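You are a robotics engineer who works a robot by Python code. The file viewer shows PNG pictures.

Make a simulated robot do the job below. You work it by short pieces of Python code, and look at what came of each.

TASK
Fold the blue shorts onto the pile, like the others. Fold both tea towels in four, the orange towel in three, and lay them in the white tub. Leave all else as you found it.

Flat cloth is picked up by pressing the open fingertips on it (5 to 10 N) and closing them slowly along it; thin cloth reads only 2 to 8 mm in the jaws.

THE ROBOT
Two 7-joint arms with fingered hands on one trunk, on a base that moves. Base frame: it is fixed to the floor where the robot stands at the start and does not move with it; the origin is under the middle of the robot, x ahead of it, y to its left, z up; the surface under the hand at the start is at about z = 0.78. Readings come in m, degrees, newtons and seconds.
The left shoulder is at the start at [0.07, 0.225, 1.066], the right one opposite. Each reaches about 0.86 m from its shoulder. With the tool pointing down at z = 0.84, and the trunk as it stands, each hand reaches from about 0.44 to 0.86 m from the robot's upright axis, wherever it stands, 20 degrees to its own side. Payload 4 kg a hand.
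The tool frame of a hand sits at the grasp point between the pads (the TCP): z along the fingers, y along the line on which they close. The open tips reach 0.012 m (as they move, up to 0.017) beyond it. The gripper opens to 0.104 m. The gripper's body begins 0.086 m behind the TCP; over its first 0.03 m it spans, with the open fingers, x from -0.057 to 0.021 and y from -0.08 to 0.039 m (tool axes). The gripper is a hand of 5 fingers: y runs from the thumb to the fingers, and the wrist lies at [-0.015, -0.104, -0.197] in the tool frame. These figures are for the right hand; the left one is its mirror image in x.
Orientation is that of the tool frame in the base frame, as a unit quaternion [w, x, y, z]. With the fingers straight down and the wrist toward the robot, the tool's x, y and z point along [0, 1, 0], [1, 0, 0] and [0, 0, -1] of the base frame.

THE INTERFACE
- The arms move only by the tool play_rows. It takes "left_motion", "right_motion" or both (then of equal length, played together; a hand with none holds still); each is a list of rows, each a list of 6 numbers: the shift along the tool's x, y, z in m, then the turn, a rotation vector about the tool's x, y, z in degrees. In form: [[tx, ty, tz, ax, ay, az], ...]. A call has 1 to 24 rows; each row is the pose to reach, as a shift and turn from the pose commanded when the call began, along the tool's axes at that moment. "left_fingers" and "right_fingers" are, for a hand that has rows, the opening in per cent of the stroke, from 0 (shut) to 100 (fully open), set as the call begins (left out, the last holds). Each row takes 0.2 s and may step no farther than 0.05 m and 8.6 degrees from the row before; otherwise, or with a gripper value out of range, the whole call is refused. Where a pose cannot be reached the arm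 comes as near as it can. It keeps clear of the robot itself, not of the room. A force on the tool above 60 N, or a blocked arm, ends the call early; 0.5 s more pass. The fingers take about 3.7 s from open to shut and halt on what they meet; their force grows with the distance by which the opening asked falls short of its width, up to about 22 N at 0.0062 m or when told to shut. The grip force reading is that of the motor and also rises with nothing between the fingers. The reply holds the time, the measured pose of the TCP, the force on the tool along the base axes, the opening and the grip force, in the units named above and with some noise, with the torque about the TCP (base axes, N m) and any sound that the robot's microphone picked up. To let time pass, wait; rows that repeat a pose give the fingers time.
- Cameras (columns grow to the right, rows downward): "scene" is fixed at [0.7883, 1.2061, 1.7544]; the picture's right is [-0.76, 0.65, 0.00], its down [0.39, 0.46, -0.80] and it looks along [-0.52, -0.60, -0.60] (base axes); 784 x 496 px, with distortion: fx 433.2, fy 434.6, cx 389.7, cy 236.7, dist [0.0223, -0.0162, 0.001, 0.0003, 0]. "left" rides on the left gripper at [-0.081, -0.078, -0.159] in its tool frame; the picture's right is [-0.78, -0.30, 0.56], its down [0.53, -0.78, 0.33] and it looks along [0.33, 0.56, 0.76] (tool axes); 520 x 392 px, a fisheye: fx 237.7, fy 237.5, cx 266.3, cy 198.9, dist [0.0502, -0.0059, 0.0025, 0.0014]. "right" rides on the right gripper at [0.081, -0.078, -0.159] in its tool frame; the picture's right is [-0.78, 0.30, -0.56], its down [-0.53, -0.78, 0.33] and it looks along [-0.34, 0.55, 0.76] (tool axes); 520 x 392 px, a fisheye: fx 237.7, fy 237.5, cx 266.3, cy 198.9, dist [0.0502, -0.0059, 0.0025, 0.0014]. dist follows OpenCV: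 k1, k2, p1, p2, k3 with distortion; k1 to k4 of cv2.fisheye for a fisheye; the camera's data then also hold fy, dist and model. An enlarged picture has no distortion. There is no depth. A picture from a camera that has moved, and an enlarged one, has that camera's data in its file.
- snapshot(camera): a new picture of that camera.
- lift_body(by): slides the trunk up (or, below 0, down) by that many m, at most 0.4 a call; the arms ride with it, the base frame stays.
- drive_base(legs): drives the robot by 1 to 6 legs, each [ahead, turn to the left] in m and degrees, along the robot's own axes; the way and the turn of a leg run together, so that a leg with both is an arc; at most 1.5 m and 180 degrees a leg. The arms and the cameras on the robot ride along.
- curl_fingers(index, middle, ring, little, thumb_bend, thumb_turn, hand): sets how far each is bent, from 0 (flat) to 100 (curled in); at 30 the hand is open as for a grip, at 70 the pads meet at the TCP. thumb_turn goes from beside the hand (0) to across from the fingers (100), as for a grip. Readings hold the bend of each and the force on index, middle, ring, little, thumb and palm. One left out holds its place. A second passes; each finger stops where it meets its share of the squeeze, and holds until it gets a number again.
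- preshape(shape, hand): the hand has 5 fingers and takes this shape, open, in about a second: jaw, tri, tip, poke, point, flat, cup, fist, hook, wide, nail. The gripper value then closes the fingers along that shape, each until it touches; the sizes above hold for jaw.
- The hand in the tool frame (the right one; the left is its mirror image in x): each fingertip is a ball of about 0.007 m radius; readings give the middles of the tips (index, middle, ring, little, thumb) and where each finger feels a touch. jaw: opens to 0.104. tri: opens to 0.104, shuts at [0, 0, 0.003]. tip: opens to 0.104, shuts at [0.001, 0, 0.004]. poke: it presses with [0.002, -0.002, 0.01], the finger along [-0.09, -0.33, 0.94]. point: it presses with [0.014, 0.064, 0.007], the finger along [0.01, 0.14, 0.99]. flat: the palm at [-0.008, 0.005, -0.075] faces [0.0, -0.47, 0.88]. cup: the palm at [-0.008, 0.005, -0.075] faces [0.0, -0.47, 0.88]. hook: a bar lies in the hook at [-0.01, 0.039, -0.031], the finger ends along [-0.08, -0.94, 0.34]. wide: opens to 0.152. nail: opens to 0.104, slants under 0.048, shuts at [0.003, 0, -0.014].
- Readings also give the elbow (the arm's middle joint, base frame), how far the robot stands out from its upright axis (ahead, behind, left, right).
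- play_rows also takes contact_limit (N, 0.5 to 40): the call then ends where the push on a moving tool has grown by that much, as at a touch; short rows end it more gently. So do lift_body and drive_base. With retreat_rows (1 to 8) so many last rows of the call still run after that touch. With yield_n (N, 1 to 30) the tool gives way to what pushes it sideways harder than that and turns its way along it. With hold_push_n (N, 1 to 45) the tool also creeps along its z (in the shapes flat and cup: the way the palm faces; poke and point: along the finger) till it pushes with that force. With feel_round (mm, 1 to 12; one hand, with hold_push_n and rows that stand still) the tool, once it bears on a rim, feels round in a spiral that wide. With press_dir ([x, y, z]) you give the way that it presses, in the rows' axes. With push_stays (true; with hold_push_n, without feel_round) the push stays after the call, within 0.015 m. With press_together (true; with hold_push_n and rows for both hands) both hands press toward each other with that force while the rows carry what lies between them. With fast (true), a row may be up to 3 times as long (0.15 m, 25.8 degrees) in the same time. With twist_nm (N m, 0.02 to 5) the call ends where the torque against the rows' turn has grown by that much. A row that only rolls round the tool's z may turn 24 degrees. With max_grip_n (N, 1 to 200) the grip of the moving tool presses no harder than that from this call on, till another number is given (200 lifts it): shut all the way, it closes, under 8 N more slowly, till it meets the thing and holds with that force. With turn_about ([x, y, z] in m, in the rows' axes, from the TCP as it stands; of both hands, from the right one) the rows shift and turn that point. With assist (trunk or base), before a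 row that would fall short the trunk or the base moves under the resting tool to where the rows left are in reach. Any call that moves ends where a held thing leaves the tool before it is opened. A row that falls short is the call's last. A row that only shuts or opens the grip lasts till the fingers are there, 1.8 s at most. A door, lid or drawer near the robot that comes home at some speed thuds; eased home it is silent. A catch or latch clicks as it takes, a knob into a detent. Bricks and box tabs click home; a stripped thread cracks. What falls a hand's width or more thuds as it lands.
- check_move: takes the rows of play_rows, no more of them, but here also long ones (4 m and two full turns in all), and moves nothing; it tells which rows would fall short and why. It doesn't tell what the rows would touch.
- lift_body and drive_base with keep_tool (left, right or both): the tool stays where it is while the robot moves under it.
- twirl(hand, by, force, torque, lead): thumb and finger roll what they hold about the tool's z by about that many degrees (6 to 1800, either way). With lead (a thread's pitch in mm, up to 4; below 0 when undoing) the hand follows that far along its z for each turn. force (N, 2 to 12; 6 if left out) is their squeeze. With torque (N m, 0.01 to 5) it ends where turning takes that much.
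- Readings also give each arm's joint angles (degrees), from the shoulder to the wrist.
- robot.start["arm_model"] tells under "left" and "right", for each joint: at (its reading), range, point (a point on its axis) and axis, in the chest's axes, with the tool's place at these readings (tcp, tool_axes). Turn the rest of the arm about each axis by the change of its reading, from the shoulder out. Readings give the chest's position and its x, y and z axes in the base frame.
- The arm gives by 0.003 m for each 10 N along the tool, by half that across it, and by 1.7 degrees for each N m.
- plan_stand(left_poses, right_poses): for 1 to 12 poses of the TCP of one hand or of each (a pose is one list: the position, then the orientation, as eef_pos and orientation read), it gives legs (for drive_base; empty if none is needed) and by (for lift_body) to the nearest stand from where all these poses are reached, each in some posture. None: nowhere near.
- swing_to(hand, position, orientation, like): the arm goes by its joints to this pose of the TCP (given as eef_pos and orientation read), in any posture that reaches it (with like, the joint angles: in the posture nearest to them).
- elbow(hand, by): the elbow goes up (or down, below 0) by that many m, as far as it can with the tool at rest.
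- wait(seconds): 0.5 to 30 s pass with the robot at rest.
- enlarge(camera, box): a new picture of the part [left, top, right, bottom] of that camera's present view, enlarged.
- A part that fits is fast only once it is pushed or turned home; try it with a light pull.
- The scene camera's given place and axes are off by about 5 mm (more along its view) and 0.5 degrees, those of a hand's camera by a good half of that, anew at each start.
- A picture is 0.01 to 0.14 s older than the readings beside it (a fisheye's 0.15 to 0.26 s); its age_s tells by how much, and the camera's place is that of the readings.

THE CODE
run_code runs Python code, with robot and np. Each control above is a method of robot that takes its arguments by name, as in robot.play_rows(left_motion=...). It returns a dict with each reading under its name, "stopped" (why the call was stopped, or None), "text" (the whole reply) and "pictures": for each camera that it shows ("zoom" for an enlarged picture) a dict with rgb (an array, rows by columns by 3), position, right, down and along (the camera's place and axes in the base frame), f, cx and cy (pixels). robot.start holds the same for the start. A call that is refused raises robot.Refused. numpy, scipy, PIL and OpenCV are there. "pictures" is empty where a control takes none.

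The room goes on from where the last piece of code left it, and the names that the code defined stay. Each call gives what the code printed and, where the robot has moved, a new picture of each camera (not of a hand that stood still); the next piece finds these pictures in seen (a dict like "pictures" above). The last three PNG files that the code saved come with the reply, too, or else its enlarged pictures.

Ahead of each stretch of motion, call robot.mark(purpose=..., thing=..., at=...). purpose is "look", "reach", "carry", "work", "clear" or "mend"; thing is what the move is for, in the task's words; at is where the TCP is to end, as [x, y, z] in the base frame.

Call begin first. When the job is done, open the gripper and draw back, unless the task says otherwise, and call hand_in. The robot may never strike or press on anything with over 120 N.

Request:
begin()

```text
The code runs in /workdir/runs/start0.
clock: 0.0
left_eef_pos: [0.526, -0.0668, 1.0033]
left_orientation: [-0.001, 0.71, 0.705, -0.002]
left_wrist_force: [0.0, 0.0, 0.0]
left_moment: [0.0, 0.0, 0.0]
left_grip_width: 0.1037
left_finger_force: 0.0
left_shape: jaw
left_bend: [30.0, 30.0, 30.0, 30.0, 30.0, 97.0]
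left_finger forces: [0.0, 0.1, 0.0, 0.0, 0.0, 0.1]
left_fingertips: [[-0.0063, 0.0582, 0.0027], [0.0109, 0.0591, 0.0035], [0.029, 0.0597, 0.0004], [0.0431, 0.0573, -0.0197], [0.0004, -0.0591, 0.0017]]
left_joint angles: [102.8, 8.3, -80.7, 93.7, 66.6, -96.3, 81.9]
left_elbow: [0.391, 0.253, 1.142]
right_eef_pos: [0.4469, -0.4154, 0.9494]
right_orientation: [-0.001, 0.707, 0.707, 0.0]
right_wrist_force: [0.0, 0.0, 0.0]
right_moment: [0.0, 0.0, 0.0]
right_grip_width: 0.1037
right_finger_force: 0.1
right_shape: jaw
right_bend: [30.0, 30.0, 30.0, 30.0, 30.0, 97.0]
right_finger forces: [0.1, 0.0, 0.0, 0.0, 0.0, 0.0]
right_fingertips: [[0.0056, 0.058, 0.0021], [-0.0108, 0.0592, 0.0042], [-0.0279, 0.059, 0.0003], [-0.0431, 0.0569, -0.0194], [-0.0003, -0.0594, 0.002]]
right_joint angles: [16.6, 113.5, -16.2, 120.9, 92.2, -46.9, 31.0]
right_elbow: [0.052, -0.53, 1.193]
trunk travel left (down, up): [-0.561, 0.379]
robot x, y, heading: [0.0022, 0.001, -0.1]
stands out: [0.6, 0.27, 0.31, 0.61]
chest position: [0.0002, -0.0002, 1.0662]
chest axes: [[1.0, 0.0, -0.0001], [0.0, 1.0, 0.0002], [0.0001, -0.0002, 1.0]]
at 0 s; pictures: scene, right, left
```

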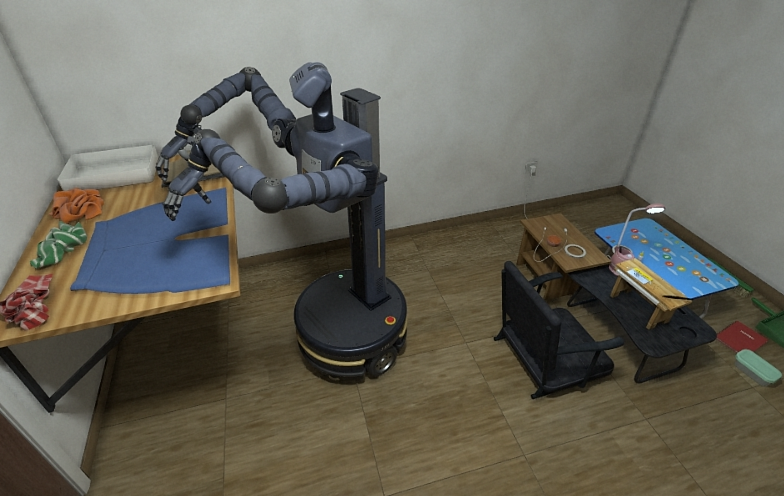

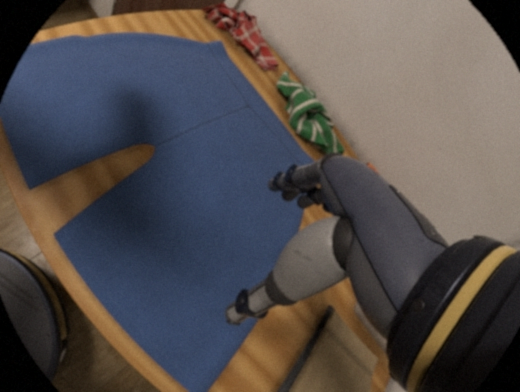

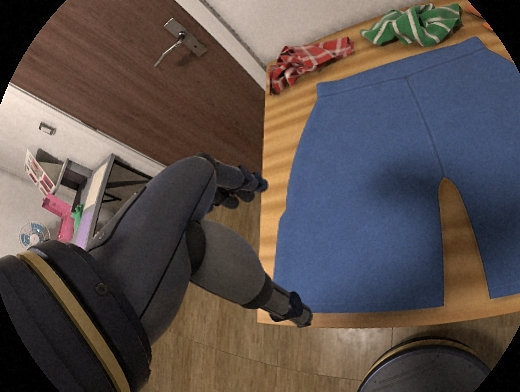

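```python
print(robot.start.keys())
for k,v in robot.start['pictures'].items():
    print(k, {a:b for a,b in v.items() if a!='rgb'})
print(robot.start['arm_model'])
r=robot.enlarge(camera='scene', box=[0,120,260,350])
print(r['text'])
print({a:b for a,b in r['pictures']['zoom'].items() if a!='rgb'}, r['pictures']['zoom']['rgb'].shape)
r=robot.enlarge(camera='scene', box=[40,130,240,230])
```

```text
dict_keys(['stopped', 'text', 'clock', 'left_eef_pos', 'left_orientation', 'left_wrist_force', 'left_moment', 'left_grip_width', 'left_finger_force', 'left_shape', 'left_bend', 'left_finger forces', 'left_fingertips', 'left_joint angles', 'left_elbow', 'right_eef_pos', 'right_orientation', 'right_wrist_force', 'right_moment', 'right_grip_width', 'right_finger_force', 'right_shape', 'right_bend', 'right_finger forces', 'right_fingertips', 'right_joint angles', 'right_elbow', 'trunk travel left (down, up)', 'robot x, y, heading', 'stands out', 'chest position', 'chest axes', 'pictures', 'arm_model'])
scene {'position': array([0.7883, 1.2061, 1.7544]), 'right': array([-0.7585,  0.6517,  0.    ]), 'down': array([ 0.3937,  0.4583, -0.7969]), 'along': array([-0.5193, -0.6044, -0.6042]), 'f': 433.2, 'cx': 389.7, 'cy': 236.7, 'fy': 434.6, 'dist': array([ 0.0223, -0.0162,  0.001 ,  0.0003,  0.    ]), 'model': 'radial', 'age_s': 0.078}
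right {'position': array([ 0.3693, -0.335 ,  1.109 ]), 'right': array([ 0.2978, -0.777 ,  0.5547]), 'down': array([-0.778 , -0.5342, -0.3307]), 'along': array([ 0.5533, -0.3331, -0.7635]), 'f': 237.7, 'cx': 266.3, 'cy': 198.9, 'fy': 237.5, 'dist': array([ 0.0502, -0.0059,  0.0025,  0.0014]), 'model': 'fisheye', 'age_s': 0.224}
left {'position': array([ 0.4474, -0.1478,  1.1628]), 'right': array([-0.3027, -0.7754, -0.5541]), 'down': array([-0.7752,  0.5385, -0.3302]), 'along': array([ 0.5544,  0.3296, -0.7642]), 'f': 237.7, 'cx': 266.3, 'cy': 198.9, 'fy': 237.5, 'dist': array([ 0.0502, -0.0059,  0.0025,  0.0014]), 'model': 'fisheye', 'age_s': 0.211}
{'left': {'at': [102.78, 8.27, -80.68, 93.73, 66.55, -96.34, 81.92], 'range': [[-66.0, 170.0], [-23.0, 147.0], [-147.0, 147.0], [2.0, 144.0], [-164.0, 164.0], [-115.0, 115.0], [-172.0, 172.0]], 'point': [[0.0699, 0.1552, 0.0], [0.0699, 0.2252, 0.0], [0.1654, 0.2394, 0.0217], [0.3904, 0.2531, 0.0761], [0.4137, 0.1572, 0.0981], [0.422, -0.0502, 0.1349], [0.455, -0.0505, 0.0909]], 'axis': [[0.0, -1.0, 0.0002], [-0.2214, 0.0002, 0.9752], [-0.965, -0.1439, -0.2191], [0.2412, -0.1604, -0.9571], [-0.0396, 0.9838, -0.1748], [-0.7936, -0.1373, -0.5927], [-0.599, 0.0059, 0.8007]], 'slides': [False, False, False, False, False, False, False], 'tcp': [0.5257, -0.0664, -0.0626], 'tool_axes': [[0.0062, 1.0, -0.0027], [1.0, -0.0062, -0.0035], [-0.0035, -0.0027, -1.0]]}, 'right': {'at': [16.65, 113.53, -16.19, 120.9, 92.19, -46.92, 30.98], 'range': [[-66.0, 170.0], [-23.0, 147.0], [-147.0, 147.0], [2.0, 144.0], [-164.0, 164.0], [-115.0, 115.0], [-172.0, 172.0]], 'point': [[0.0699, -0.1548, 0.0001], [0.0699, -0.2248, 0.0001], [0.0585, -0.3156, 0.038], [0.052, -0.5296, 0.127], [0.1506, -0.5092, 0.117], [0.3426, -0.4301, 0.081], [0.3756, -0.4301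, 0.037]], 'axis': [[0.0, -1.0, 0.0002], [-0.958, -0.0001, -0.2866], [-0.1144, -0.9168, 0.3827], [0.0148, 0.3836, 0.9234], [0.9111, 0.3753, -0.1705], [0.4111, -0.8579, 0.3083], [0.6, -0.0001, -0.8]], 'slides': [False, False, False, False, False, False, False], 'tcp': [0.4466, -0.4151, -0.1164], 'tool_axes': [[0.0008, 1.0, 0.0005], [1.0, -0.0008, -0.0023], [-0.0023, 0.0005, -1.0]]}}
2.19 times; it has an f, cx and cy of its own
{'position': array([0.7883, 1.2061, 1.7544]), 'right': array([-0.7585,  0.6517,  0.    ]), 'down': array([ 0.3937,  0.4583, -0.7969]), 'along': array([-0.5193, -0.6044, -0.6042]), 'f': 949.8, 'cx': 886.8, 'cy': 254.5, 'age_s': 0.078} (501, 784, 3)
at 0 s; pictures: 002_zoom.png, 003_zoom.png
```

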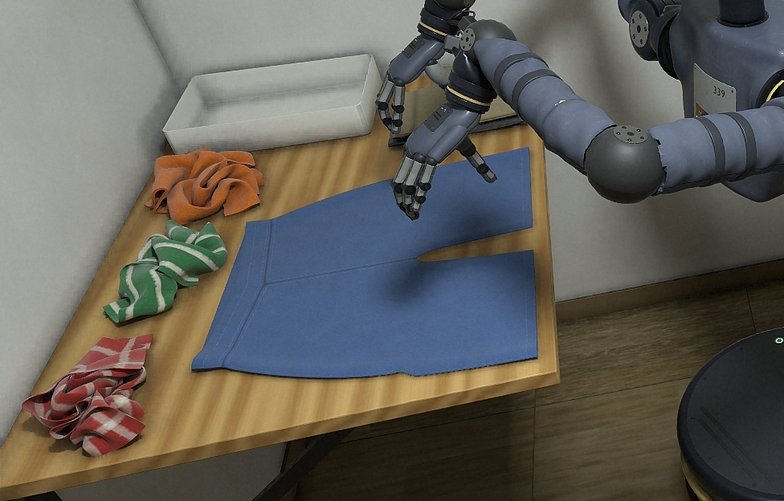

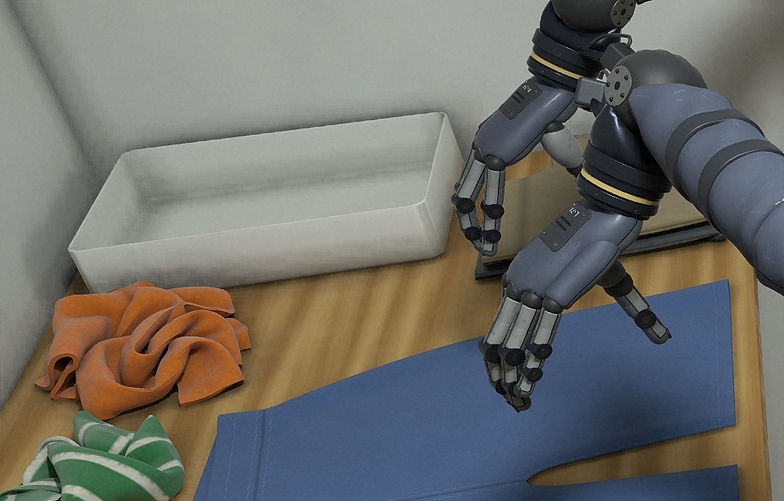

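```python
import cv2, os
from PIL import Image
from scipy.spatial.transform import Rotation as Rot
np.set_printoptions(precision=4, suppress=True, linewidth=160)
def proj(pic, P):
    P=np.asarray(P,float); sh=P.shape[:-1]; P=P.reshape(-1,3)-pic['position']
    x=P@pic['right']; y=P@pic['down']; z=P@pic['along']
    fx=pic['f']; fy=pic.get('fy',fx); m=pic.get('model',None)
    if m=='fisheye':
        r=np.hypot(x,y); th=np.arctan2(r,z); k=pic['dist']
        thd=th*(1+k[0]*th**2+k[1]*th**4+k[2]*th**6+k[3]*th**8)
        s=thd/np.maximum(r,1e-9); u=x*s; v=y*s; ok=th<1.5
    else:
        zz=np.maximum(z,1e-6); a=x/zz; b=y/zz; ok=z>0.02
        if m=='radial':
            k1,k2,p1,p2,k3=pic['dist']; r2=a*a+b*b; d=1+k1*r2+k2*r2**2+k3*r2**3
            u=a*d+2*p1*a*b+p2*(r2+2*a*a); v=b*d+p1*(r2+2*b*b)+2*p2*a*b; ok&=r2<2
        else: u,v=a,b
    out=np.stack([u*fx+pic['cx'],v*fy+pic['cy']],-1); out[~ok]=-1e4
    return out.reshape(sh+(2,))
def ray(pic,uv):
    fx=pic['f']; fy=pic.get('fy',fx); K=np.array([[fx,0,pic['cx']],[0,fy,pic['cy']],[0,0,1.]])
    p=np.array(uv,float).reshape(1,1,2); m=pic.get('model',None)
    if m=='fisheye':
        a=(uv[0]-pic['cx'])/fx; b=(uv[1]-pic['cy'])/fy; thd=np.hypot(a,b); th=thd; k=pic['dist']
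        for i in range(30): th=thd/(1+k[0]*th**2+k[1]*th**4+k[2]*th**6+k[3]*th**8)
        s=np.sin(th)/max(thd,1e-9); d=np.array([a*s,b*s,np.cos(th)])
    elif m=='radial':
        q=cv2.undistortPoints(p,K,np.array(pic['dist'])).ravel(); d=np.array([q[0],q[1],1])
    else: d=np.array([(uv[0]-pic['cx'])/fx,(uv[1]-pic['cy'])/fy,1])
    d=d[0]*pic['right']+d[1]*pic['down']+d[2]*pic['along']
    return d/np.linalg.norm(d)
def hit(pic,uv,z=0.78):
    d=ray(pic,uv); return pic['position']+d*(z-pic['position'][2])/d[2]
def tri(obs):
    A=np.zeros((3,3)); b=np.zeros(3)
    for pic,uv in obs:
        d=ray(pic,uv); M=np.eye(3)-np.outer(d,d); A+=M; b+=M@pic['position']
    P=np.linalg.solve(A,b)
    return P,[np.linalg.norm(np.cross(P-pic['position'],ray(pic,uv))) for pic,uv in obs]
def topdown(pic,z=0.78,xr=(0.25,1.15),yr=(-0.95,0.55),res=0.0015,grid=True,name=None):
    # image: up=+x, left=+y
    xs=np.arange(xr[1],xr[0],-res); ys=np.arange(yr[1],yr[0],-res)
    X,Y=np.meshgrid(xs,ys,indexing='ij'); P=np.stack([X,Y,np.full_like(X,z)],-1)
    uv=proj(pic,P).astype(np.float32)
    im=cv2.remap(np.ascontiguousarray(pic['rgb']),uv[...,0],uv[...,1],cv2.INTER_CUBIC)
    if grid:
        ov=im.copy()
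        for x in np.arange(np.ceil(xr[0]*10)/10,xr[1],0.1):
            r=int(round((xr[1]-x)/res)); cv2.line(ov,(0,r),(im.shape[1],r),(255,255,0),1); cv2.putText(im,'%.1f'%x,(2,r-2),0,0.4,(255,255,255),1);cv2.putText(ov,'%.1f'%x,(2,r-2),0,0.4,(255,255,255),1)
        for y in np.arange(np.ceil(yr[0]*10)/10,yr[1],0.1):
            c=int(round((yr[1]-y)/res)); cv2.line(ov,(c,0),(c,im.shape[0]),(255,255,0),1); cv2.putText(im,'%.1f'%y,(c+2,12),0,0.4,(255,255,255),1);cv2.putText(ov,'%.1f'%y,(c+2,12),0,0.4,(255,255,255),1)
        im=cv2.addWeighted(im,0.65,ov,0.35,0)
    if name: Image.fromarray(im).save(name)
    return im
def save(pic,name,s=1):
    im=pic['rgb'] if isinstance(pic,dict) else pic
    if s!=1: im=cv2.resize(im,None,fx=s,fy=s,interpolation=cv2.INTER_CUBIC)
    Image.fromarray(im).save(name)
z1=robot.enlarge(camera='scene', box=[0,120,260,350])['pictures']['zoom']
S0=robot.start['pictures']
topdown(z1,name='a.png'); topdown(S0['left'],name='b.png'); topdown(S0['right'],name='c.png')
```

```text
at 0 s; pictures: a.png, b.png, c.png
```

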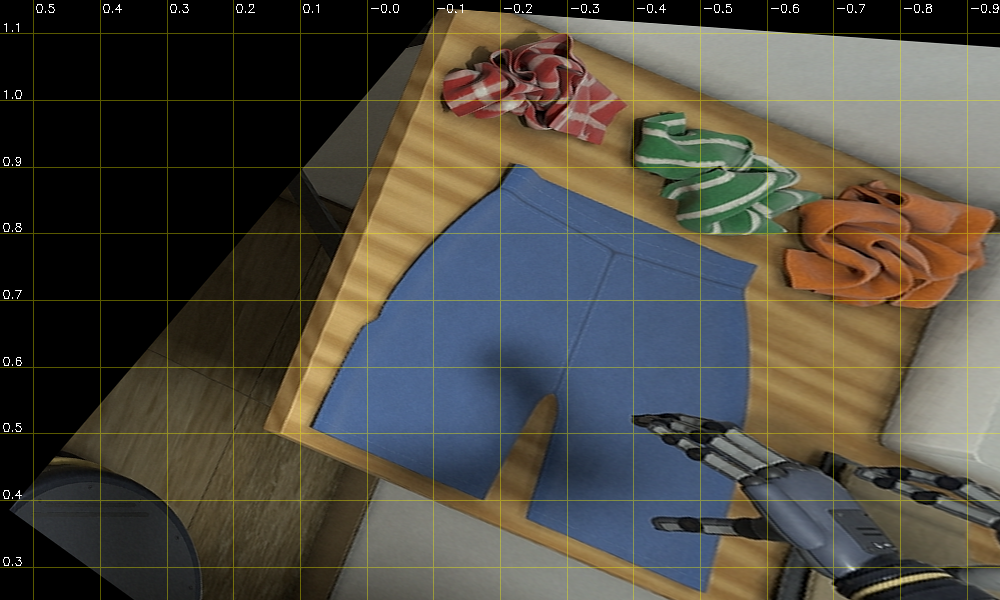

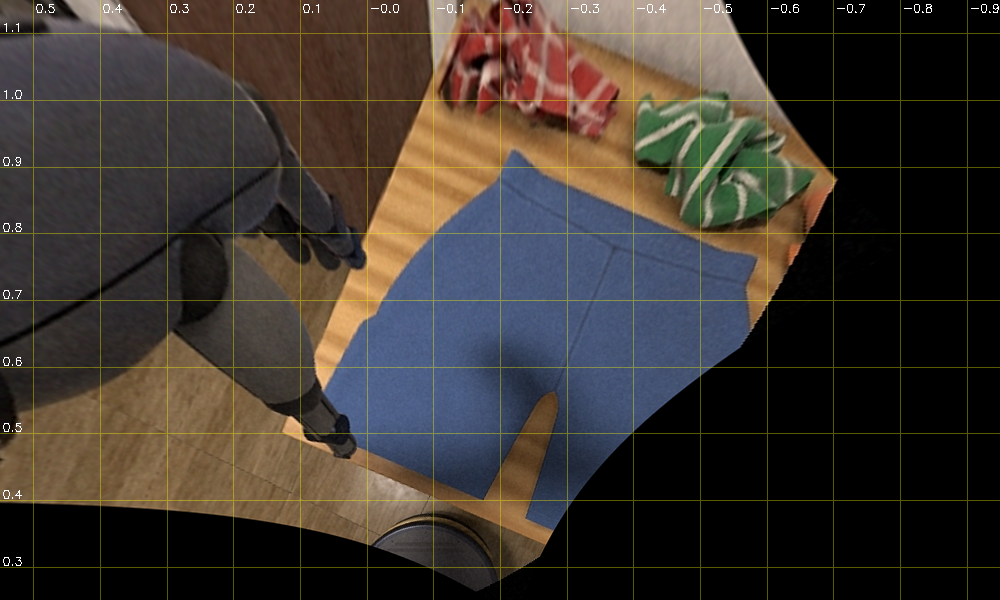

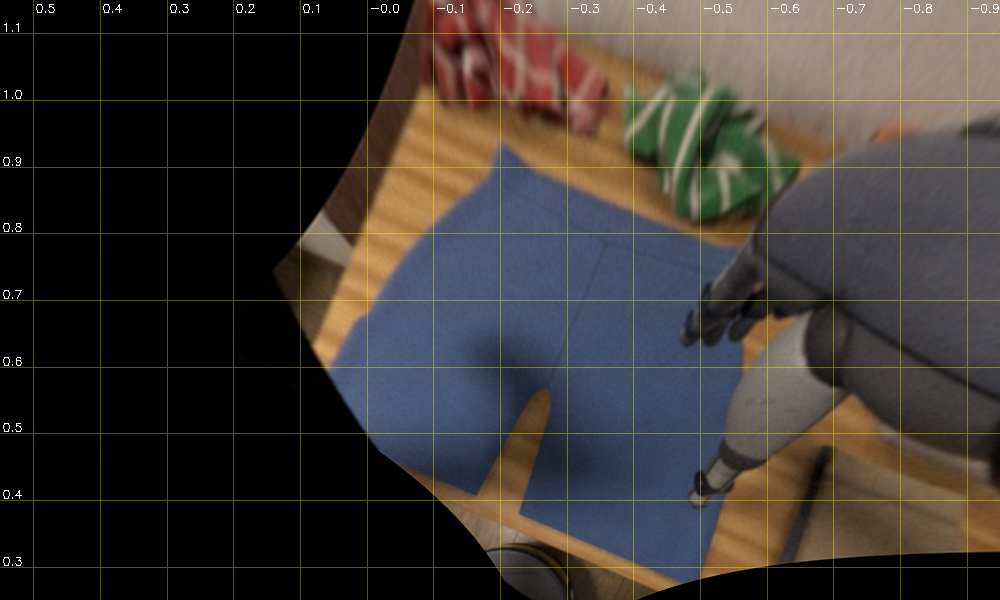

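```python
TH=np.radians(-22.0)
RT=np.array([[np.cos(TH),-np.sin(TH),0],[np.sin(TH),np.cos(TH),0],[0,0,1]])
def B(p): return np.asarray(p,float)@RT.T   # table->base
def T(p): return np.asarray(p,float)@RT     # base->table
def top(pic,z=0.78,xr=(0.3,1.2),yr=(-1.0,0.45),res=0.0015,grid=True,name=None,step=0.1):
    xs=np.arange(xr[1],xr[0],-res); ys=np.arange(yr[1],yr[0],-res)
    X,Y=np.meshgrid(xs,ys,indexing='ij'); P=B(np.stack([X,Y,np.full_like(X,z)],-1))
    uv=proj(pic,P).astype(np.float32)
    im=cv2.remap(np.ascontiguousarray(pic['rgb']),uv[...,0],uv[...,1],cv2.INTER_CUBIC)
    if grid:
        ov=im.copy(); tx=[]
        for x in np.arange(np.ceil(xr[0]/step)*step,xr[1],step):
            r=int(round((xr[1]-x)/res)); cv2.line(ov,(0,r),(im.shape[1],r),(255,255,0),1); tx.append(('%.2f'%x,(2,r-2)))
        for y in np.arange(np.ceil(yr[0]/step)*step,yr[1],step):
            c=int(round((yr[1]-y)/res)); cv2.line(ov,(c,0),(c,im.shape[0]),(255,255,0),1); tx.append(('%.2f'%y,(c+2,12)))
        im=cv2.addWeighted(im,0.7,ov,0.3,0)
        for t,p in tx:
            cv2.putText(im,t,p,0,0.4,(0,0,0),3); cv2.putText(im,t,p,0,0.4,(255,255,255),1)
    if name: Image.fromarray(im).save(name)
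    return im
def zoom(box,cam='scene'):
    return robot.enlarge(camera=cam, box=box)['pictures']['zoom']
top(z1,name='a.png')
z2=zoom([150,140,250,200]); save(z2,'b.png')
z3=zoom([200,200,440,392],'right'); save(z3,'c.png')
```

```text
at 0 s; pictures: a.png, b.png, c.png
```

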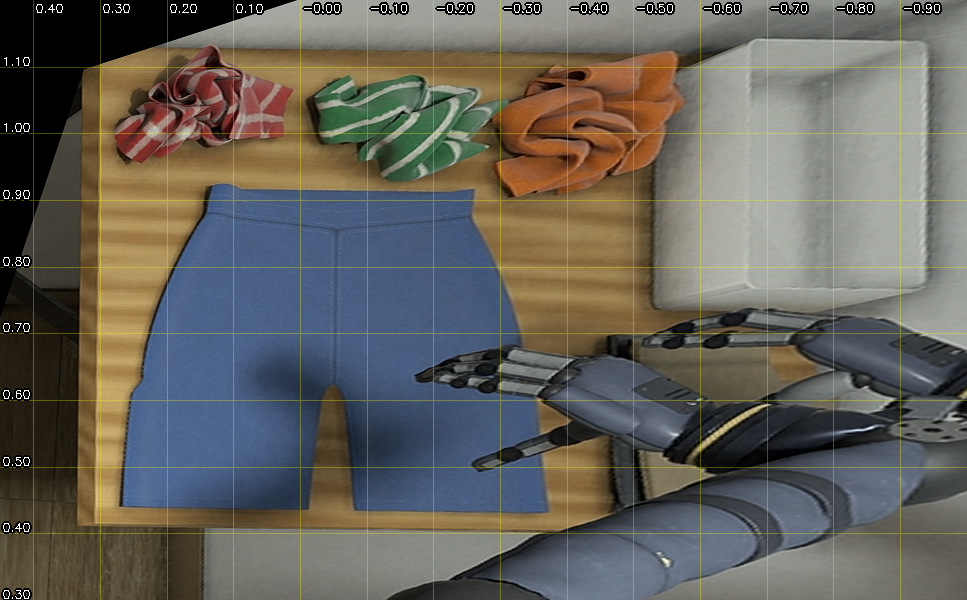

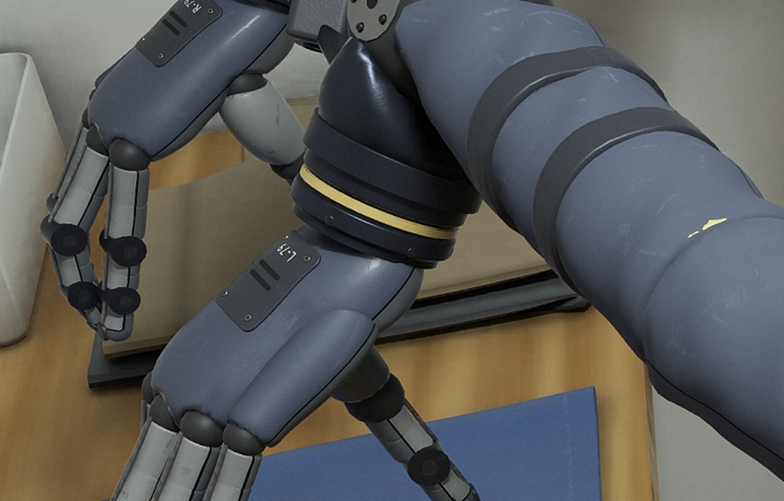

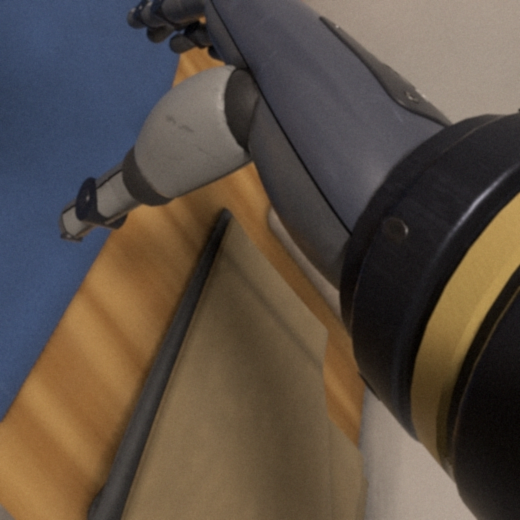

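```python
z4=zoom([180,230,440,392],'right'); 
a=top(z4,z=0.81,xr=(0.35,0.85),yr=(-0.9,-0.35),res=0.001)
b=top(z2,z=0.81,xr=(0.35,0.85),yr=(-0.9,-0.35),res=0.001)
save(np.hstack([a,b]),'a.png')
z5=zoom([100,190,190,260]); save(z5,'b.png')
z6=zoom([0,20,520,392],'left'); save(z6,'c.png')
```

```text
at 0 s; pictures: a.png, b.png, c.png
```

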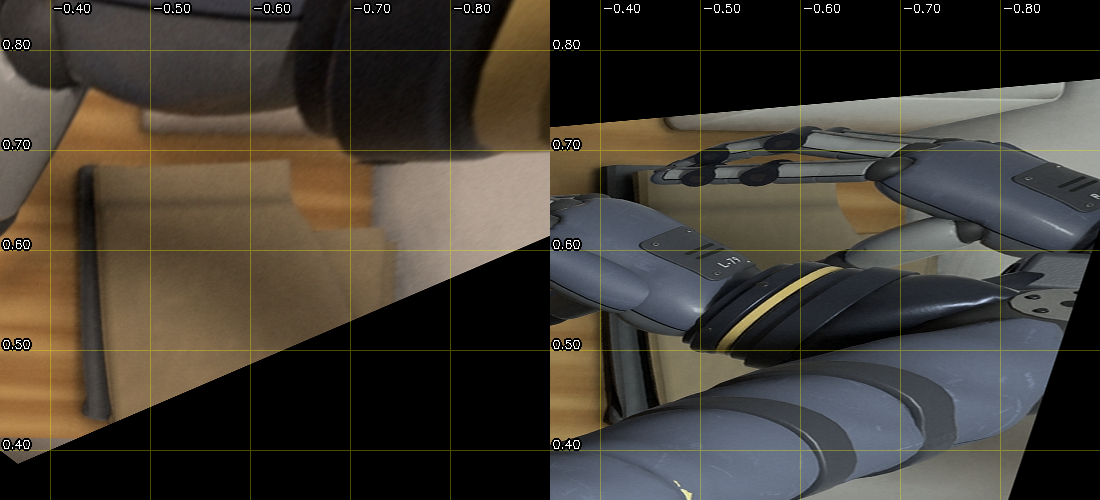

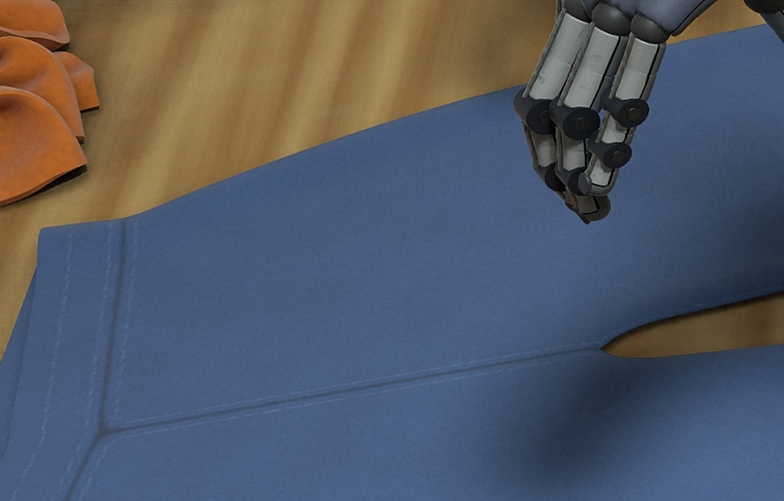

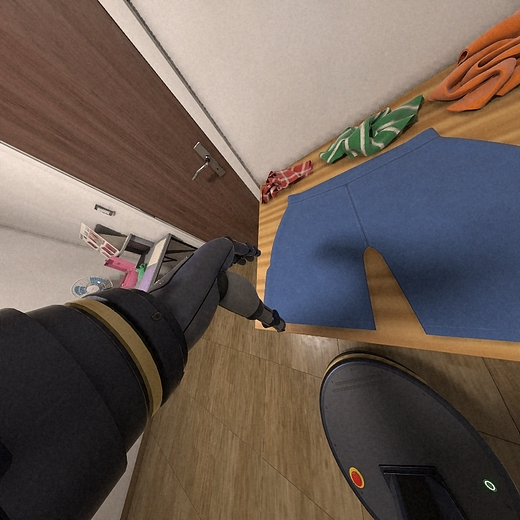

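```python
import time
from scipy.optimize import least_squares
AM=robot.start['arm_model']
def rodr(a,t):
    K=np.array([[0,-a[2],a[1]],[a[2],0,-a[0]],[-a[1],a[0],0]]); return np.eye(3)+np.sin(t)*K+(1-np.cos(t))*K@K
class Arm:
    def __init__(s,h):
        m=AM[h]; s.q0=np.array(m['at']); s.lo,s.hi=np.array(m['range']).T
        s.pt=np.array(m['point']); s.ax=np.array(m['axis']); s.ax/=np.linalg.norm(s.ax,axis=1)[:,None]
        s.tcp=np.array(m['tcp']); s.R0=Rot.from_matrix(np.array(m['tool_axes']).T).as_matrix()
    def fk(s,q,full=False):
        R=np.eye(3); t=np.zeros(3); pts=[]; axs=[]
        for i in range(7):
            pts.append(R@s.pt[i]+t); axs.append(R@s.ax[i])
            Ri=rodr(s.ax[i],np.radians(q[i]-s.q0[i])); t=t+R@(s.pt[i]-Ri@s.pt[i]); R=R@Ri
        p=R@s.tcp+t; Rt=R@s.R0
        return (p,Rt,np.array(pts),np.array(axs)) if full else (p,Rt)
    def ik(s,p,R,q,it=60,mid=0.0):
        q=np.array(q,float)
        for k in range(it):
            pp,Rt,pts,axs=s.fk(q,True)
            e=np.r_[p-pp,0.25*Rot.from_matrix(R@Rt.T).as_rotvec()]
            if np.linalg.norm(e)<2e-4 and (k>8 or mid==0): break
            J=np.vstack([np.cross(axs,pp-pts).T,0.25*axs.T])
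            w=np.ones(7)
            for rep in range(2):
                Jw=J*w; Ji=Jw.T@np.linalg.inv(Jw@Jw.T+4e-4*np.eye(6)); dq=w*(Ji@e)
                if mid and k<it-15:
                    u=(q-(s.lo+s.hi)/2)/((s.hi-s.lo)/2); g=-mid*u**3; dq+=w*((np.eye(7)-Ji@Jw)@g)
                bad=((q<=s.lo+1)&(dq<0))|((q>=s.hi-1)&(dq>0))
                if not bad.any(): break
                w[bad]=0
            dq=np.degrees(dq); m=np.abs(dq).max()
            if m>15: dq*=15/m
            q=np.clip(q+dq,s.lo+1,s.hi-1)
        return q,np.linalg.norm(e)
ARM={h:Arm(h) for h in('left','right')}
R_DOWN=np.array([[0,1,0],[1,0,0],[0,0,-1.]])
def Rz(a): return Rot.from_euler('z',a,degrees=True).as_matrix()
def ori(yaw=0,pitch=0,roll=0):
    # table frame orientation. yaw: direction of tool y (thumb->fingers); pitch>0: fingers swing toward tool +y ; roll about tool y
    return Rz(yaw)@R_DOWN@Rot.from_euler('x',-pitch,degrees=True).as_matrix()@Rot.from_euler('y',roll,degrees=True).as_matrix()
print(ori(0,30))
for h in ARM:
    p,R,pts,axs=ARM[h].fk(ARM[h].q0,True); print(h,p,pts)
print(T(robot.start['left_eef_pos']),T(robot.start['right_eef_pos']))
a=top(z1,xr=(0.38,0.98),yr=(-0.45,0.35),res=0.001,step=0.05,name='a.png')
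b=top(z6,xr=(0.38,0.98),yr=(-0.45,0.35),res=0.001,step=0.05,name='b.png')
z7=zoom([250,40,480,410]); save(z7,'c.png')
```

```text
[[ 0.     0.866  0.5  ]
 [ 1.     0.     0.   ]
 [ 0.     0.5   -0.866]]
left [ 0.5257 -0.0664 -0.0626] [[ 0.0699  0.1552  0.    ]
 [ 0.0699  0.2252  0.    ]
 [ 0.1654  0.2394  0.0217]
 [ 0.3904  0.2531  0.0761]
 [ 0.4137  0.1572  0.0981]
 [ 0.422  -0.0502  0.1349]
 [ 0.455  -0.0505  0.0909]]
right [ 0.4466 -0.4151 -0.1164] [[ 0.0699 -0.1548  0.0001]
 [ 0.0699 -0.2248  0.0001]
 [ 0.0585 -0.3156  0.038 ]
 [ 0.052  -0.5296  0.127 ]
 [ 0.1506 -0.5092  0.117 ]
 [ 0.3426 -0.4301  0.081 ]
 [ 0.3756 -0.4301  0.037 ]]
[0.5127 0.1351 1.0033] [ 0.57   -0.2177  0.9494]
at 0 s; pictures: a.png, b.png, c.png
```

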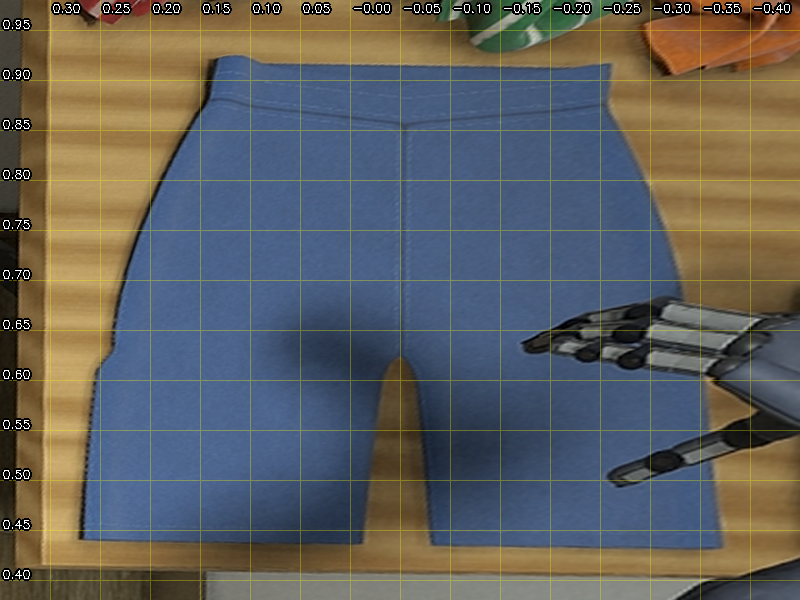

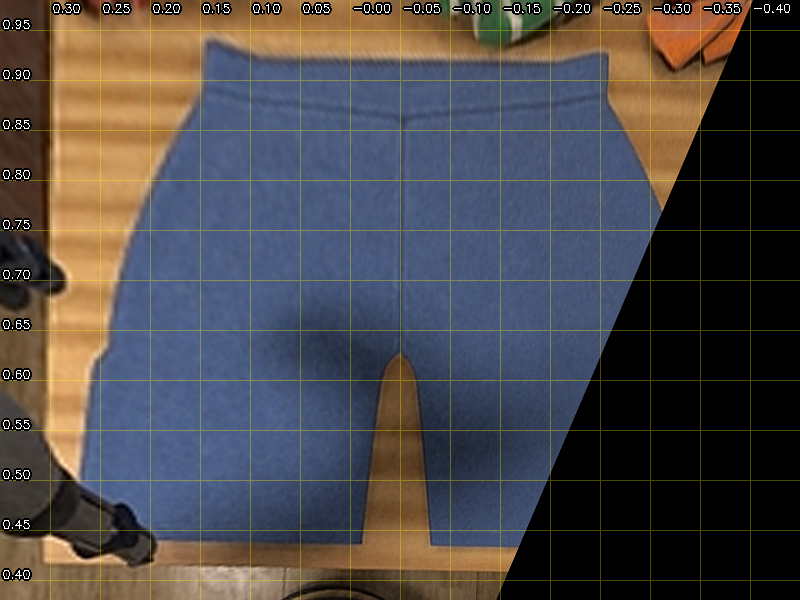

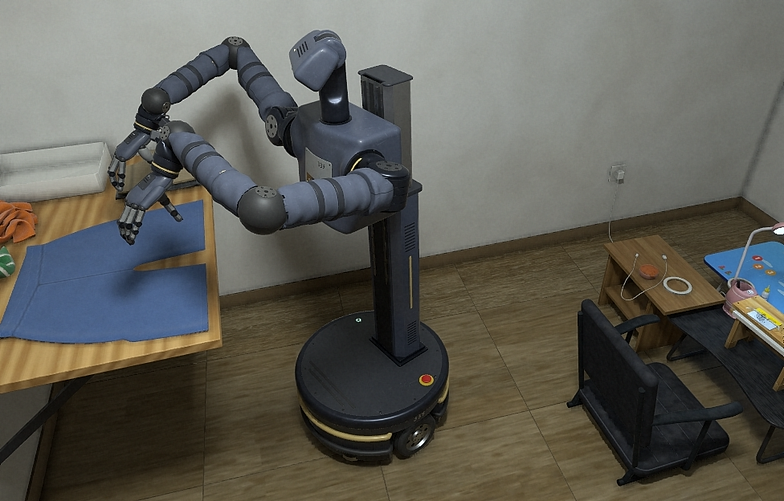

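```python
print('right wall floor', T(hit(z7,(240,320),0)), T(hit(z7,(560,250),0)))
print('back wall floor', T(hit(S0['scene'],(88,470),0)), T(hit(S0['scene'],(112,350),0)))
z8=zoom([40,130,240,230])
for n,uv in dict(rim_backleft=(68,249),rim_backright=(123,151),rim_frontright=(443,113),rim_frontleft=(424,202)).items():
    print(n,[T(hit(z8,uv,z)) for z in (0.85,0.86,0.87,0.88)])
print('tub bottom front left',T(hit(z8,(436,257),0.78)), 'back', T(hit(z8,(90,292),0.78)))
z9=zoom([200,0,520,392],'left'); save(z9,'a.png')
z10=zoom([0,250,130,450]); save(z10,'b.png')
z11=zoom([0,170,130,340]); save(z11,'c.png')
```

```text
right wall floor [ 0.4345 -0.6715  0.    ] [-1.1569 -0.6916  0.    ]
back wall floor [1.1365 0.267  0.    ] [ 1.1412 -0.3423  0.    ]
rim_backleft [array([ 1.0789, -0.5303,  0.85  ]), array([ 1.07  , -0.5088,  0.86  ]), array([ 1.0612, -0.4873,  0.87  ]), array([ 1.0523, -0.4658,  0.88  ])]
rim_backright [array([ 1.0765, -0.7701,  0.85  ]), array([ 1.0677, -0.746 ,  0.86  ]), array([ 1.0589, -0.7218,  0.87  ]), array([ 1.0501, -0.6977,  0.88  ])]
rim_frontright [array([ 0.7334, -0.761 ,  0.85  ]), array([ 0.7283, -0.7369,  0.86  ]), array([ 0.7233, -0.7129,  0.87  ]), array([ 0.7183, -0.6888,  0.88  ])]
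rim_frontleft [array([ 0.7329, -0.5231,  0.85  ]), array([ 0.7279, -0.5016,  0.86  ]), array([ 0.7229, -0.4802,  0.87  ]), array([ 0.7178, -0.4588,  0.88  ])]
tub bottom front left [ 0.7423 -0.527   0.78  ] back [ 1.0939 -0.5655  0.78  ]
at 0 s; pictures: a.png, b.png, c.png
```

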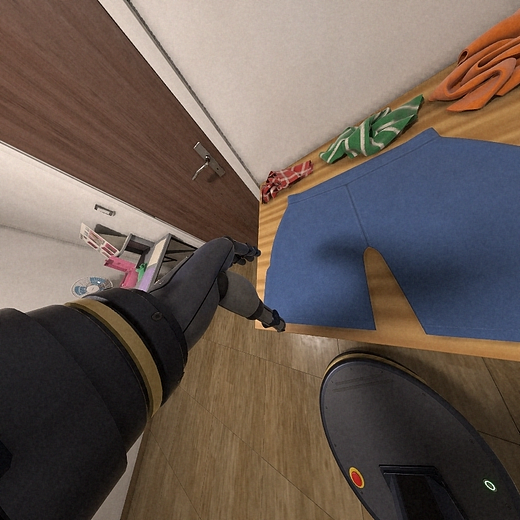

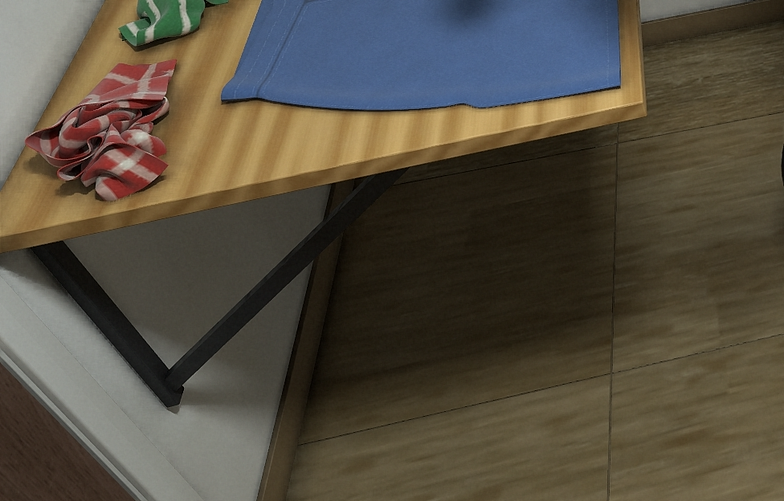

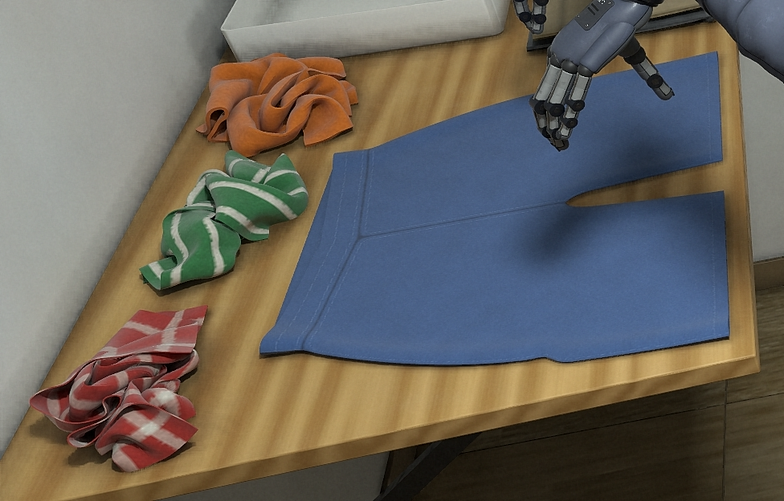

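```python
print('right wall floor', T(hit(z7,(240,305),0)), T(hit(z7,(560,237),0)))
def segd(p1,q1,p2,q2):
    d1=q1-p1; d2=q2-p2; r=p1-p2; a=d1@d1; e=d2@d2; f=d2@r; c=d1@r; b=d1@d2; den=a*e-b*b
    s=np.clip((b*f-c*e)/den,0,1) if den>1e-12 else 0
    t=(b*s+f)/max(e,1e-12)
    if t<0: t=0; s=np.clip(-c/max(a,1e-12),0,1)
    elif t>1: t=1; s=np.clip((b-c)/max(a,1e-12),0,1)
    return np.linalg.norm(p1+d1*s-p2-d2*t)
def caps(h,q):
    p,R,pts,_=ARM[h].fk(q,True); sx=1 if h=='right' else -1
    cam=p+R@np.array([0.081*sx,-0.078,-0.159])
    return [(pts[1],pts[3],0.052),(pts[3],pts[5],0.047),(pts[5],p+R@np.array([-0.015*sx,0,-0.08]),0.05),(p+R@np.array([-0.015*sx,0,-0.08]),p+R@np.array([-0.01*sx,0,-0.02]),0.035),(cam,pts[6],0.028)]
def clear2(ql,qr):
    return min(segd(a,b,c,d)-r1-r2 for a,b,r1 in caps('left',ql) for c,d,r2 in caps('right',qr))
def chestclear(h,q):
    best=9
    for i,(a,b,r) in enumerate(caps(h,q)):
        for t in np.linspace(0.5 if i==0 else 0,1,4):
            p=a+(b-a)*t; d=np.maximum(np.abs(p-np.array([0.03,0,-0.04]))-np.array([0.12,0.15,0.15]),0); best=min(best,np.linalg.norm(d)-r)
    return best
def tochest(st,p,R):
    Rb=Rz(st[2]); return Rb.T@(np.array(p)-np.array([st[0],st[1],st[3]])),Rb.T@R
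def fromchest(st,p): return Rz(st[2])@p+np.array([st[0],st[1],st[3]])
QN={'right':np.array([40,50,-30,90,60,-30,0.]),'left':np.array([40,50,-30,90,60,-30,0.])}
for h in ARM:
    q,e=ARM[h].ik(np.array([0.6,0.2 if h=='left' else -0.2,-0.25]),R_DOWN,ARM[h].q0,200,mid=0.1); QN[h]=q; print(h,q,e,ARM[h].fk(q,True)[2][3])
def evalpath(st,paths,q0=None,verbose=False):
    qs={h:(q0 or QN)[h].copy() for h in paths}; n=len(next(iter(paths.values())))
    err=0; cl=9; cc=9; mg=999; ymin=9; zmin=9
    for i in range(n):
        for h in paths:
            p,R=tochest(st,*paths[h][i]); qs[h],e=ARM[h].ik(p,R,qs[h],60 if i==0 else 30,mid=0.1); err=max(err,e)
            cc=min(cc,chestclear(h,qs[h])); m=np.minimum(qs[h]-ARM[h].lo,ARM[h].hi-qs[h]).min(); mg=min(mg,m)
            el=fromchest(st,ARM[h].fk(qs[h],True)[2][3]); ymin=min(ymin,el[1]); zmin=min(zmin,el[2])
            if verbose: print(i,h,qs[h].round(0),round(e,4),el.round(2))
        if len(paths)==2: cl=min(cl,clear2(qs['left'],qs['right']))
        if err>0.01 and not verbose: break
    return dict(err=round(err,4),arms=round(cl,3),chest=round(cc,3),margin=round(mg,0),elb_y=round(ymin,2),elb_z=round(zmin,2))
def arc(p0,p1,hgt,n):
    return [np.array(p0)+(np.array(p1)-np.array(p0))*(1-np.cos(a))/2+np.array([0,0,hgt*np.sin(a)]) for a in np.linspace(0,np.pi,n)]
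W=arc((0.885,0.12,0.79),(0.885,-0.22,0.80),0.14,4); H=arc((0.47,0.25,0.79),(0.465,-0.35,0.80),0.24,4)
t0=time.time(); res=[]
for far,near in(('left','right'),('right','left')):
  for st in [(x,y,hd,z) for x in (0.05,0.15) for y in (-0.15,0.0,0.15,0.3) for hd in (-45,-22,0,22) for z in (1.066,1.2)]:
    yf=-60 if far=='left' else 60; yn=-yf
    r=evalpath(st,{far:[(p,ori(yf)) for p in W],near:[(p,ori(yn)) for p in H]})
    if r['err']<0.003: res.append((far,st,r))
for r in sorted(res,key=lambda r:-min(r[2]['arms'],r[2]['chest']))[:15]: print(r)
print(time.time()-t0)
```

```text
right wall floor [ 0.4262 -0.7747  0.    ] [-1.2148 -0.7962  0.    ]
left [ 80.9719  48.1357 -87.4453 103.2189  50.915  -67.5832  62.4048] 5.828559024323604e-05 [ 0.3023  0.4576 -0.036 ]
right [-61.8097 144.2915  40.5915 103.2206  61.9925 -40.642   83.957 ] 2.860839643003091e-06 [ 0.32   -0.4068  0.117 ]
4.337445020675659
at 0 s; pictures: none, as the robot has not moved
```

```python
QN['right']=np.array([70,50,-75,100,50,-60,55.]); QN['left']=np.array([70,50,-75,100,50,-60,55.])
for h in ARM:
    q,e=ARM[h].ik(np.array([0.6,0.2 if h=='left' else -0.2,-0.25]),R_DOWN,QN[h],200,mid=0.1); QN[h]=q; print(h,q,e,ARM[h].fk(q,True)[2][3])
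W=arc((0.875,0.125,0.79),(0.875,-0.225,0.80),0.14,4); H=arc((0.48,0.25,0.79),(0.475,-0.35,0.80),0.24,4)
t0=time.time(); res=[]
sts=[(x,y,hd,z) for x in (0.05,0.15,0.22) for y in (-0.15,0.0,0.15,0.3) for hd in (-45,-22,0,22) for z in (1.1,1.25)]
for far,near in(('left','right'),('right','left')):
  for st in sts:
    okf=[];okn=[]
    for y in (-45,0,45):
        if evalpath(st,{far:[(p,ori(y)) for p in W]})['err']<0.003: okf.append(y)
    if not okf: continue
    for y in (-45,0,45):
        if evalpath(st,{near:[(p,ori(y)) for p in H]})['err']<0.003: okn.append(y)
    for yf in okf:
        for yn in okn:
            r=evalpath(st,{far:[(p,ori(yf)) for p in W],near:[(p,ori(yn)) for p in H]})
            res.append((far,st,yf,yn,r))
print(len(res))
for r in sorted(res,key=lambda r:-min(r[-1]['arms'],r[-1]['chest']))[:25]: print(r)
print(time.time()-t0)
```

```text
left [ 71.7183  47.1844 -75.2125 103.2209  47.5808 -72.6431  57.7719] 6.479659582017527e-05 [ 0.298   0.4541 -0.0699]
right [ 71.7064  47.2281 -75.1946 103.2265  47.6036 -72.6073  57.7512] 6.471856732813776e-05 [ 0.2978 -0.4539 -0.0698]
7
('left', (0.22, 0.15, -45, 1.25), -45, 45, {'err': np.float64(0.0002), 'arms': np.float64(0.112), 'chest': np.float64(-0.028), 'margin': np.float64(9.0), 'elb_y': np.float64(-0.38), 'elb_z': np.float64(1.0)})
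('left', (0.22, 0.15, -45, 1.25), 0, 45, {'err': np.float64(0.0002), 'arms': np.float64(0.112), 'chest': np.float64(-0.028), 'margin': np.float64(9.0), 'elb_y': np.float64(-0.38), 'elb_z': np.float64(1.0)})
('right', (0.22, -0.15, 22, 1.25), 45, -45, {'err': np.float64(0.0002), 'arms': np.float64(0.076), 'chest': np.float64(-0.032), 'margin': np.float64(1.0), 'elb_y': np.float64(-0.51), 'elb_z': np.float64(0.99)})
('left', (0.22, 0.15, -45, 1.25), -45, 0, {'err': np.float64(0.0002), 'arms': np.float64(0.043), 'chest': np.float64(-0.047), 'margin': np.float64(1.0), 'elb_y': np.float64(-0.23), 'elb_z': np.float64(0.94)})
('left', (0.22, 0.15, -45, 1.25), 0, 0, {'err': np.float64(0.0002), 'arms': np.float64(0.043), 'chest': np.float64(-0.047), 'margin': np.float64(1.0), 'elb_y': np.float64(-0.23), 'elb_z': np.float64(0.94)})
('left', (0.22, 0.15, -45, 1.1), -45, 45, {'err': np.float64(0.0002), 'arms': np.float64(0.046), 'chest': np.float64(-0.05), 'margin': np.float64(2.0), 'elb_y': np.float64(-0.38), 'elb_z': np.float64(0.94)})
('left', (0.22, 0.15, -45, 1.1), 0, 45, {'err': np.float64(0.0002), 'arms': np.float64(0.046), 'chest': np.float64(-0.05), 'margin': np.float64(2.0), 'elb_y': np.float64(-0.38), 'elb_z': np.float64(0.94)})
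14.660361528396606
at 0 s; pictures: none, as the robot has not moved
```

```python
W=arc((0.885,0.12,0.79),(0.885,-0.222,0.80),0.16,5); H=arc((0.48,0.25,0.79),(0.475,-0.35,0.80),0.28,5)
t0=time.time(); res=[]
sts=[(x,y,hd,z) for x in (0.12,0.17,0.22) for y in (-0.1,0.0,0.1,0.2) for hd in (-45,-30,-15) for z in (1.07,1.15,1.23)]
for st in sts:
    okf=[];okn=[]
    for y in (-60,-30,0):
        if evalpath(st,{'left':[(p,ori(y,pt)) for p,pt in zip(W,(0,5,10,15,20))]})['err']<0.003: okf.append(y)
    if not okf: continue
    yf=okf[-1]
    for yn in (60,90):
        r=evalpath(st,{'left':[(p,ori(yf,pt)) for p,pt in zip(W,(0,5,10,15,20))],'right':[(p,ori(yn,pt)) for p,pt in zip(H,(0,15,30,35,40))]})
        if r['err']<0.003: res.append((st,okf,yn,{k:float(v) for k,v in r.items()}))
print(len(res))
for r in sorted(res,key=lambda r:-min(r[-1]['arms'],r[-1]['chest']))[:25]: print(r)
print(time.time()-t0)
r=robot.check_move(left_motion=[[0,-0.15,0,0,0,0],[0.05,-0.2,0,0,0,0],[0.05,-0.25,0,0,0,0],[0.05,-0.3,0,0,0,0]]); print(r['text']); print(r.keys())
```

```text
28
((0.17, 0.1, -15, 1.07), [-30], 90, {'err': 0.0001, 'arms': 0.088, 'chest': 0.021, 'margin': 3.0, 'elb_y': -0.45, 'elb_z': 0.9})
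((0.12, 0.1, -30, 1.07), [-60, -30, 0], 60, {'err': 0.0021, 'arms': 0.043, 'chest': 0.009, 'margin': 2.0, 'elb_y': -0.43, 'elb_z': 0.87})
((0.12, 0.1, -30, 1.07), [-60, -30, 0], 90, {'err': 0.0025, 'arms': 0.067, 'chest': 0.008, 'margin': 1.0, 'elb_y': -0.41, 'elb_z': 0.96})
((0.17, 0.1, -30, 1.15), [-60, -30, 0], 90, {'err': 0.0002, 'arms': 0.071, 'chest': 0.003, 'margin': 1.0, 'elb_y': -0.42, 'elb_z': 1.0})
((0.17, 0.1, -30, 1.07), [-60, -30, 0], 90, {'err': 0.0002, 'arms': 0.06, 'chest': 0.001, 'margin': 1.0, 'elb_y': -0.42, 'elb_z': 0.92})
((0.12, 0.1, -30, 1.15), [-30], 60, {'err': 0.0002, 'arms': 0.091, 'chest': -0.0, 'margin': 3.0, 'elb_y': -0.43, 'elb_z': 0.94})
((0.17, 0.1, -15, 1.07), [-30], 60, {'err': 0.0001, 'arms': 0.065, 'chest': -0.004, 'margin': 1.0, 'elb_y': -0.45, 'elb_z': 0.95})
((0.22, 0.1, -30, 1.23), [-60, -30, 0], 90, {'err': 0.0005, 'arms': 0.1, 'chest': -0.005, 'margin': 1.0, 'elb_y': -0.43, 'elb_z': 1.04})
((0.17, 0.0, -15, 1.15), [-60, -30, 0], 90, {'err': 0.0002, 'arms': 0.042, 'chest': -0.006, 'margin': 1.0, 'elb_y': -0.54, 'elb_z': 0.95})
((0.22, 0.1, -15, 1.15), [-60, -30], 90, {'err': 0.0001, 'arms': 0.108, 'chest': -0.016, 'margin': 8.0, 'elb_y': -0.46, 'elb_z': 0.99})
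((0.22, 0.1, -30, 1.15), [-60, -30, 0], 90, {'err': 0.0002, 'arms': 0.062, 'chest': -0.017, 'margin': 1.0, 'elb_y': -0.43, 'elb_z': 0.97})
((0.22, 0.2, -30, 1.15), [-60, -30], 60, {'err': 0.0002, 'arms': 0.148, 'chest': -0.017, 'margin': 3.0, 'elb_y': -0.35, 'elb_z': 0.96})
((0.22, 0.0, -15, 1.15), [-60, -30, 0], 90, {'err': 0.0002, 'arms': 0.034, 'chest': -0.018, 'margin': 1.0, 'elb_y': -0.56, 'elb_z': 0.99})
((0.22, 0.0, -15, 1.23), [-60, -30, 0], 90, {'err': 0.0002, 'arms': 0.067, 'chest': -0.019, 'margin': 2.0, 'elb_y': -0.56, 'elb_z': 1.03})
((0.17, 0.0, -15, 1.23), [-30], 90, {'err': 0.0002, 'arms': 0.085, 'chest': -0.022, 'margin': 1.0, 'elb_y': -0.54, 'elb_z': 1.01})
((0.17, 0.1, -30, 1.07), [-60, -30, 0], 60, {'err': 0.0002, 'arms': 0.045, 'chest': -0.022, 'margin': 3.0, 'elb_y': -0.44, 'elb_z': 0.87})
((0.17, 0.1, -30, 1.15), [-60, -30, 0], 60, {'err': 0.0002, 'arms': 0.073, 'chest': -0.022, 'margin': 5.0, 'elb_y': -0.44, 'elb_z': 0.95})
((0.17, 0.1, -30, 1.23), [-60, -30], 60, {'err': 0.0002, 'arms': 0.111, 'chest': -0.022, 'margin': 7.0, 'elb_y': -0.44, 'elb_z': 1.01})
((0.22, 0.1, -15, 1.07), [-60, -30], 90, {'err': 0.0002, 'arms': 0.092, 'chest': -0.024, 'margin': 3.0, 'elb_y': -0.45, 'elb_z': 0.9})
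((0.22, 0.1, -30, 1.07), [-60, -30, 0], 90, {'err': 0.0002, 'arms': 0.046, 'chest': -0.026, 'margin': 1.0, 'elb_y': -0.43, 'elb_z': 0.9})
((0.22, 0.1, -30, 1.23), [-60, -30, 0], 60, {'err': 0.0002, 'arms': 0.103, 'chest': -0.028, 'margin': 2.0, 'elb_y': -0.45, 'elb_z': 1.0})
((0.22, 0.2, -45, 1.07), [-60, -30, 0], 60, {'err': 0.0002, 'arms': 0.075, 'chest': -0.028, 'margin': 6.0, 'elb_y': -0.32, 'elb_z': 0.92})
((0.22, 0.2, -30, 1.07), [-60, -30], 60, {'err': 0.0002, 'arms': 0.104, 'chest': -0.028, 'margin': 6.0, 'elb_y': -0.35, 'elb_z': 0.9})
((0.22, 0.1, -30, 1.07), [-60, -30, 0], 60, {'err': 0.0002, 'arms': 0.042, 'chest': -0.034, 'margin': 3.0, 'elb_y': -0.43, 'elb_z': 0.86})
((0.22, 0.1, -30, 1.15), [-60, -30, 0], 60, {'err': 0.0002, 'arms': 0.063, 'chest': -0.034, 'margin': 3.0, 'elb_y': -0.45, 'elb_z': 0.96})
11.82581615447998
left hand would fall short: row 4 (row 4: the arm would meet the robot's body; short by 0.035 m and 0.0 degrees; the last pose is in reach with the trunk moved by -0.2 m; with assist the robot looks for a place from which the rows are in reach)
left fingertips at the last pose, as now bent (base frame): [[0.284, -0.021, 1.001], [0.285, -0.004, 1.0], [0.286, 0.013, 1.004], [0.284, 0.028, 1.023], [0.167, -0.014, 1.003]]
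dict_keys(['stopped', 'text', 'left hand would fall short', 'left fingertips at the last pose, as now bent (base frame)', 'pictures'])
at 0 s; pictures: scene
```

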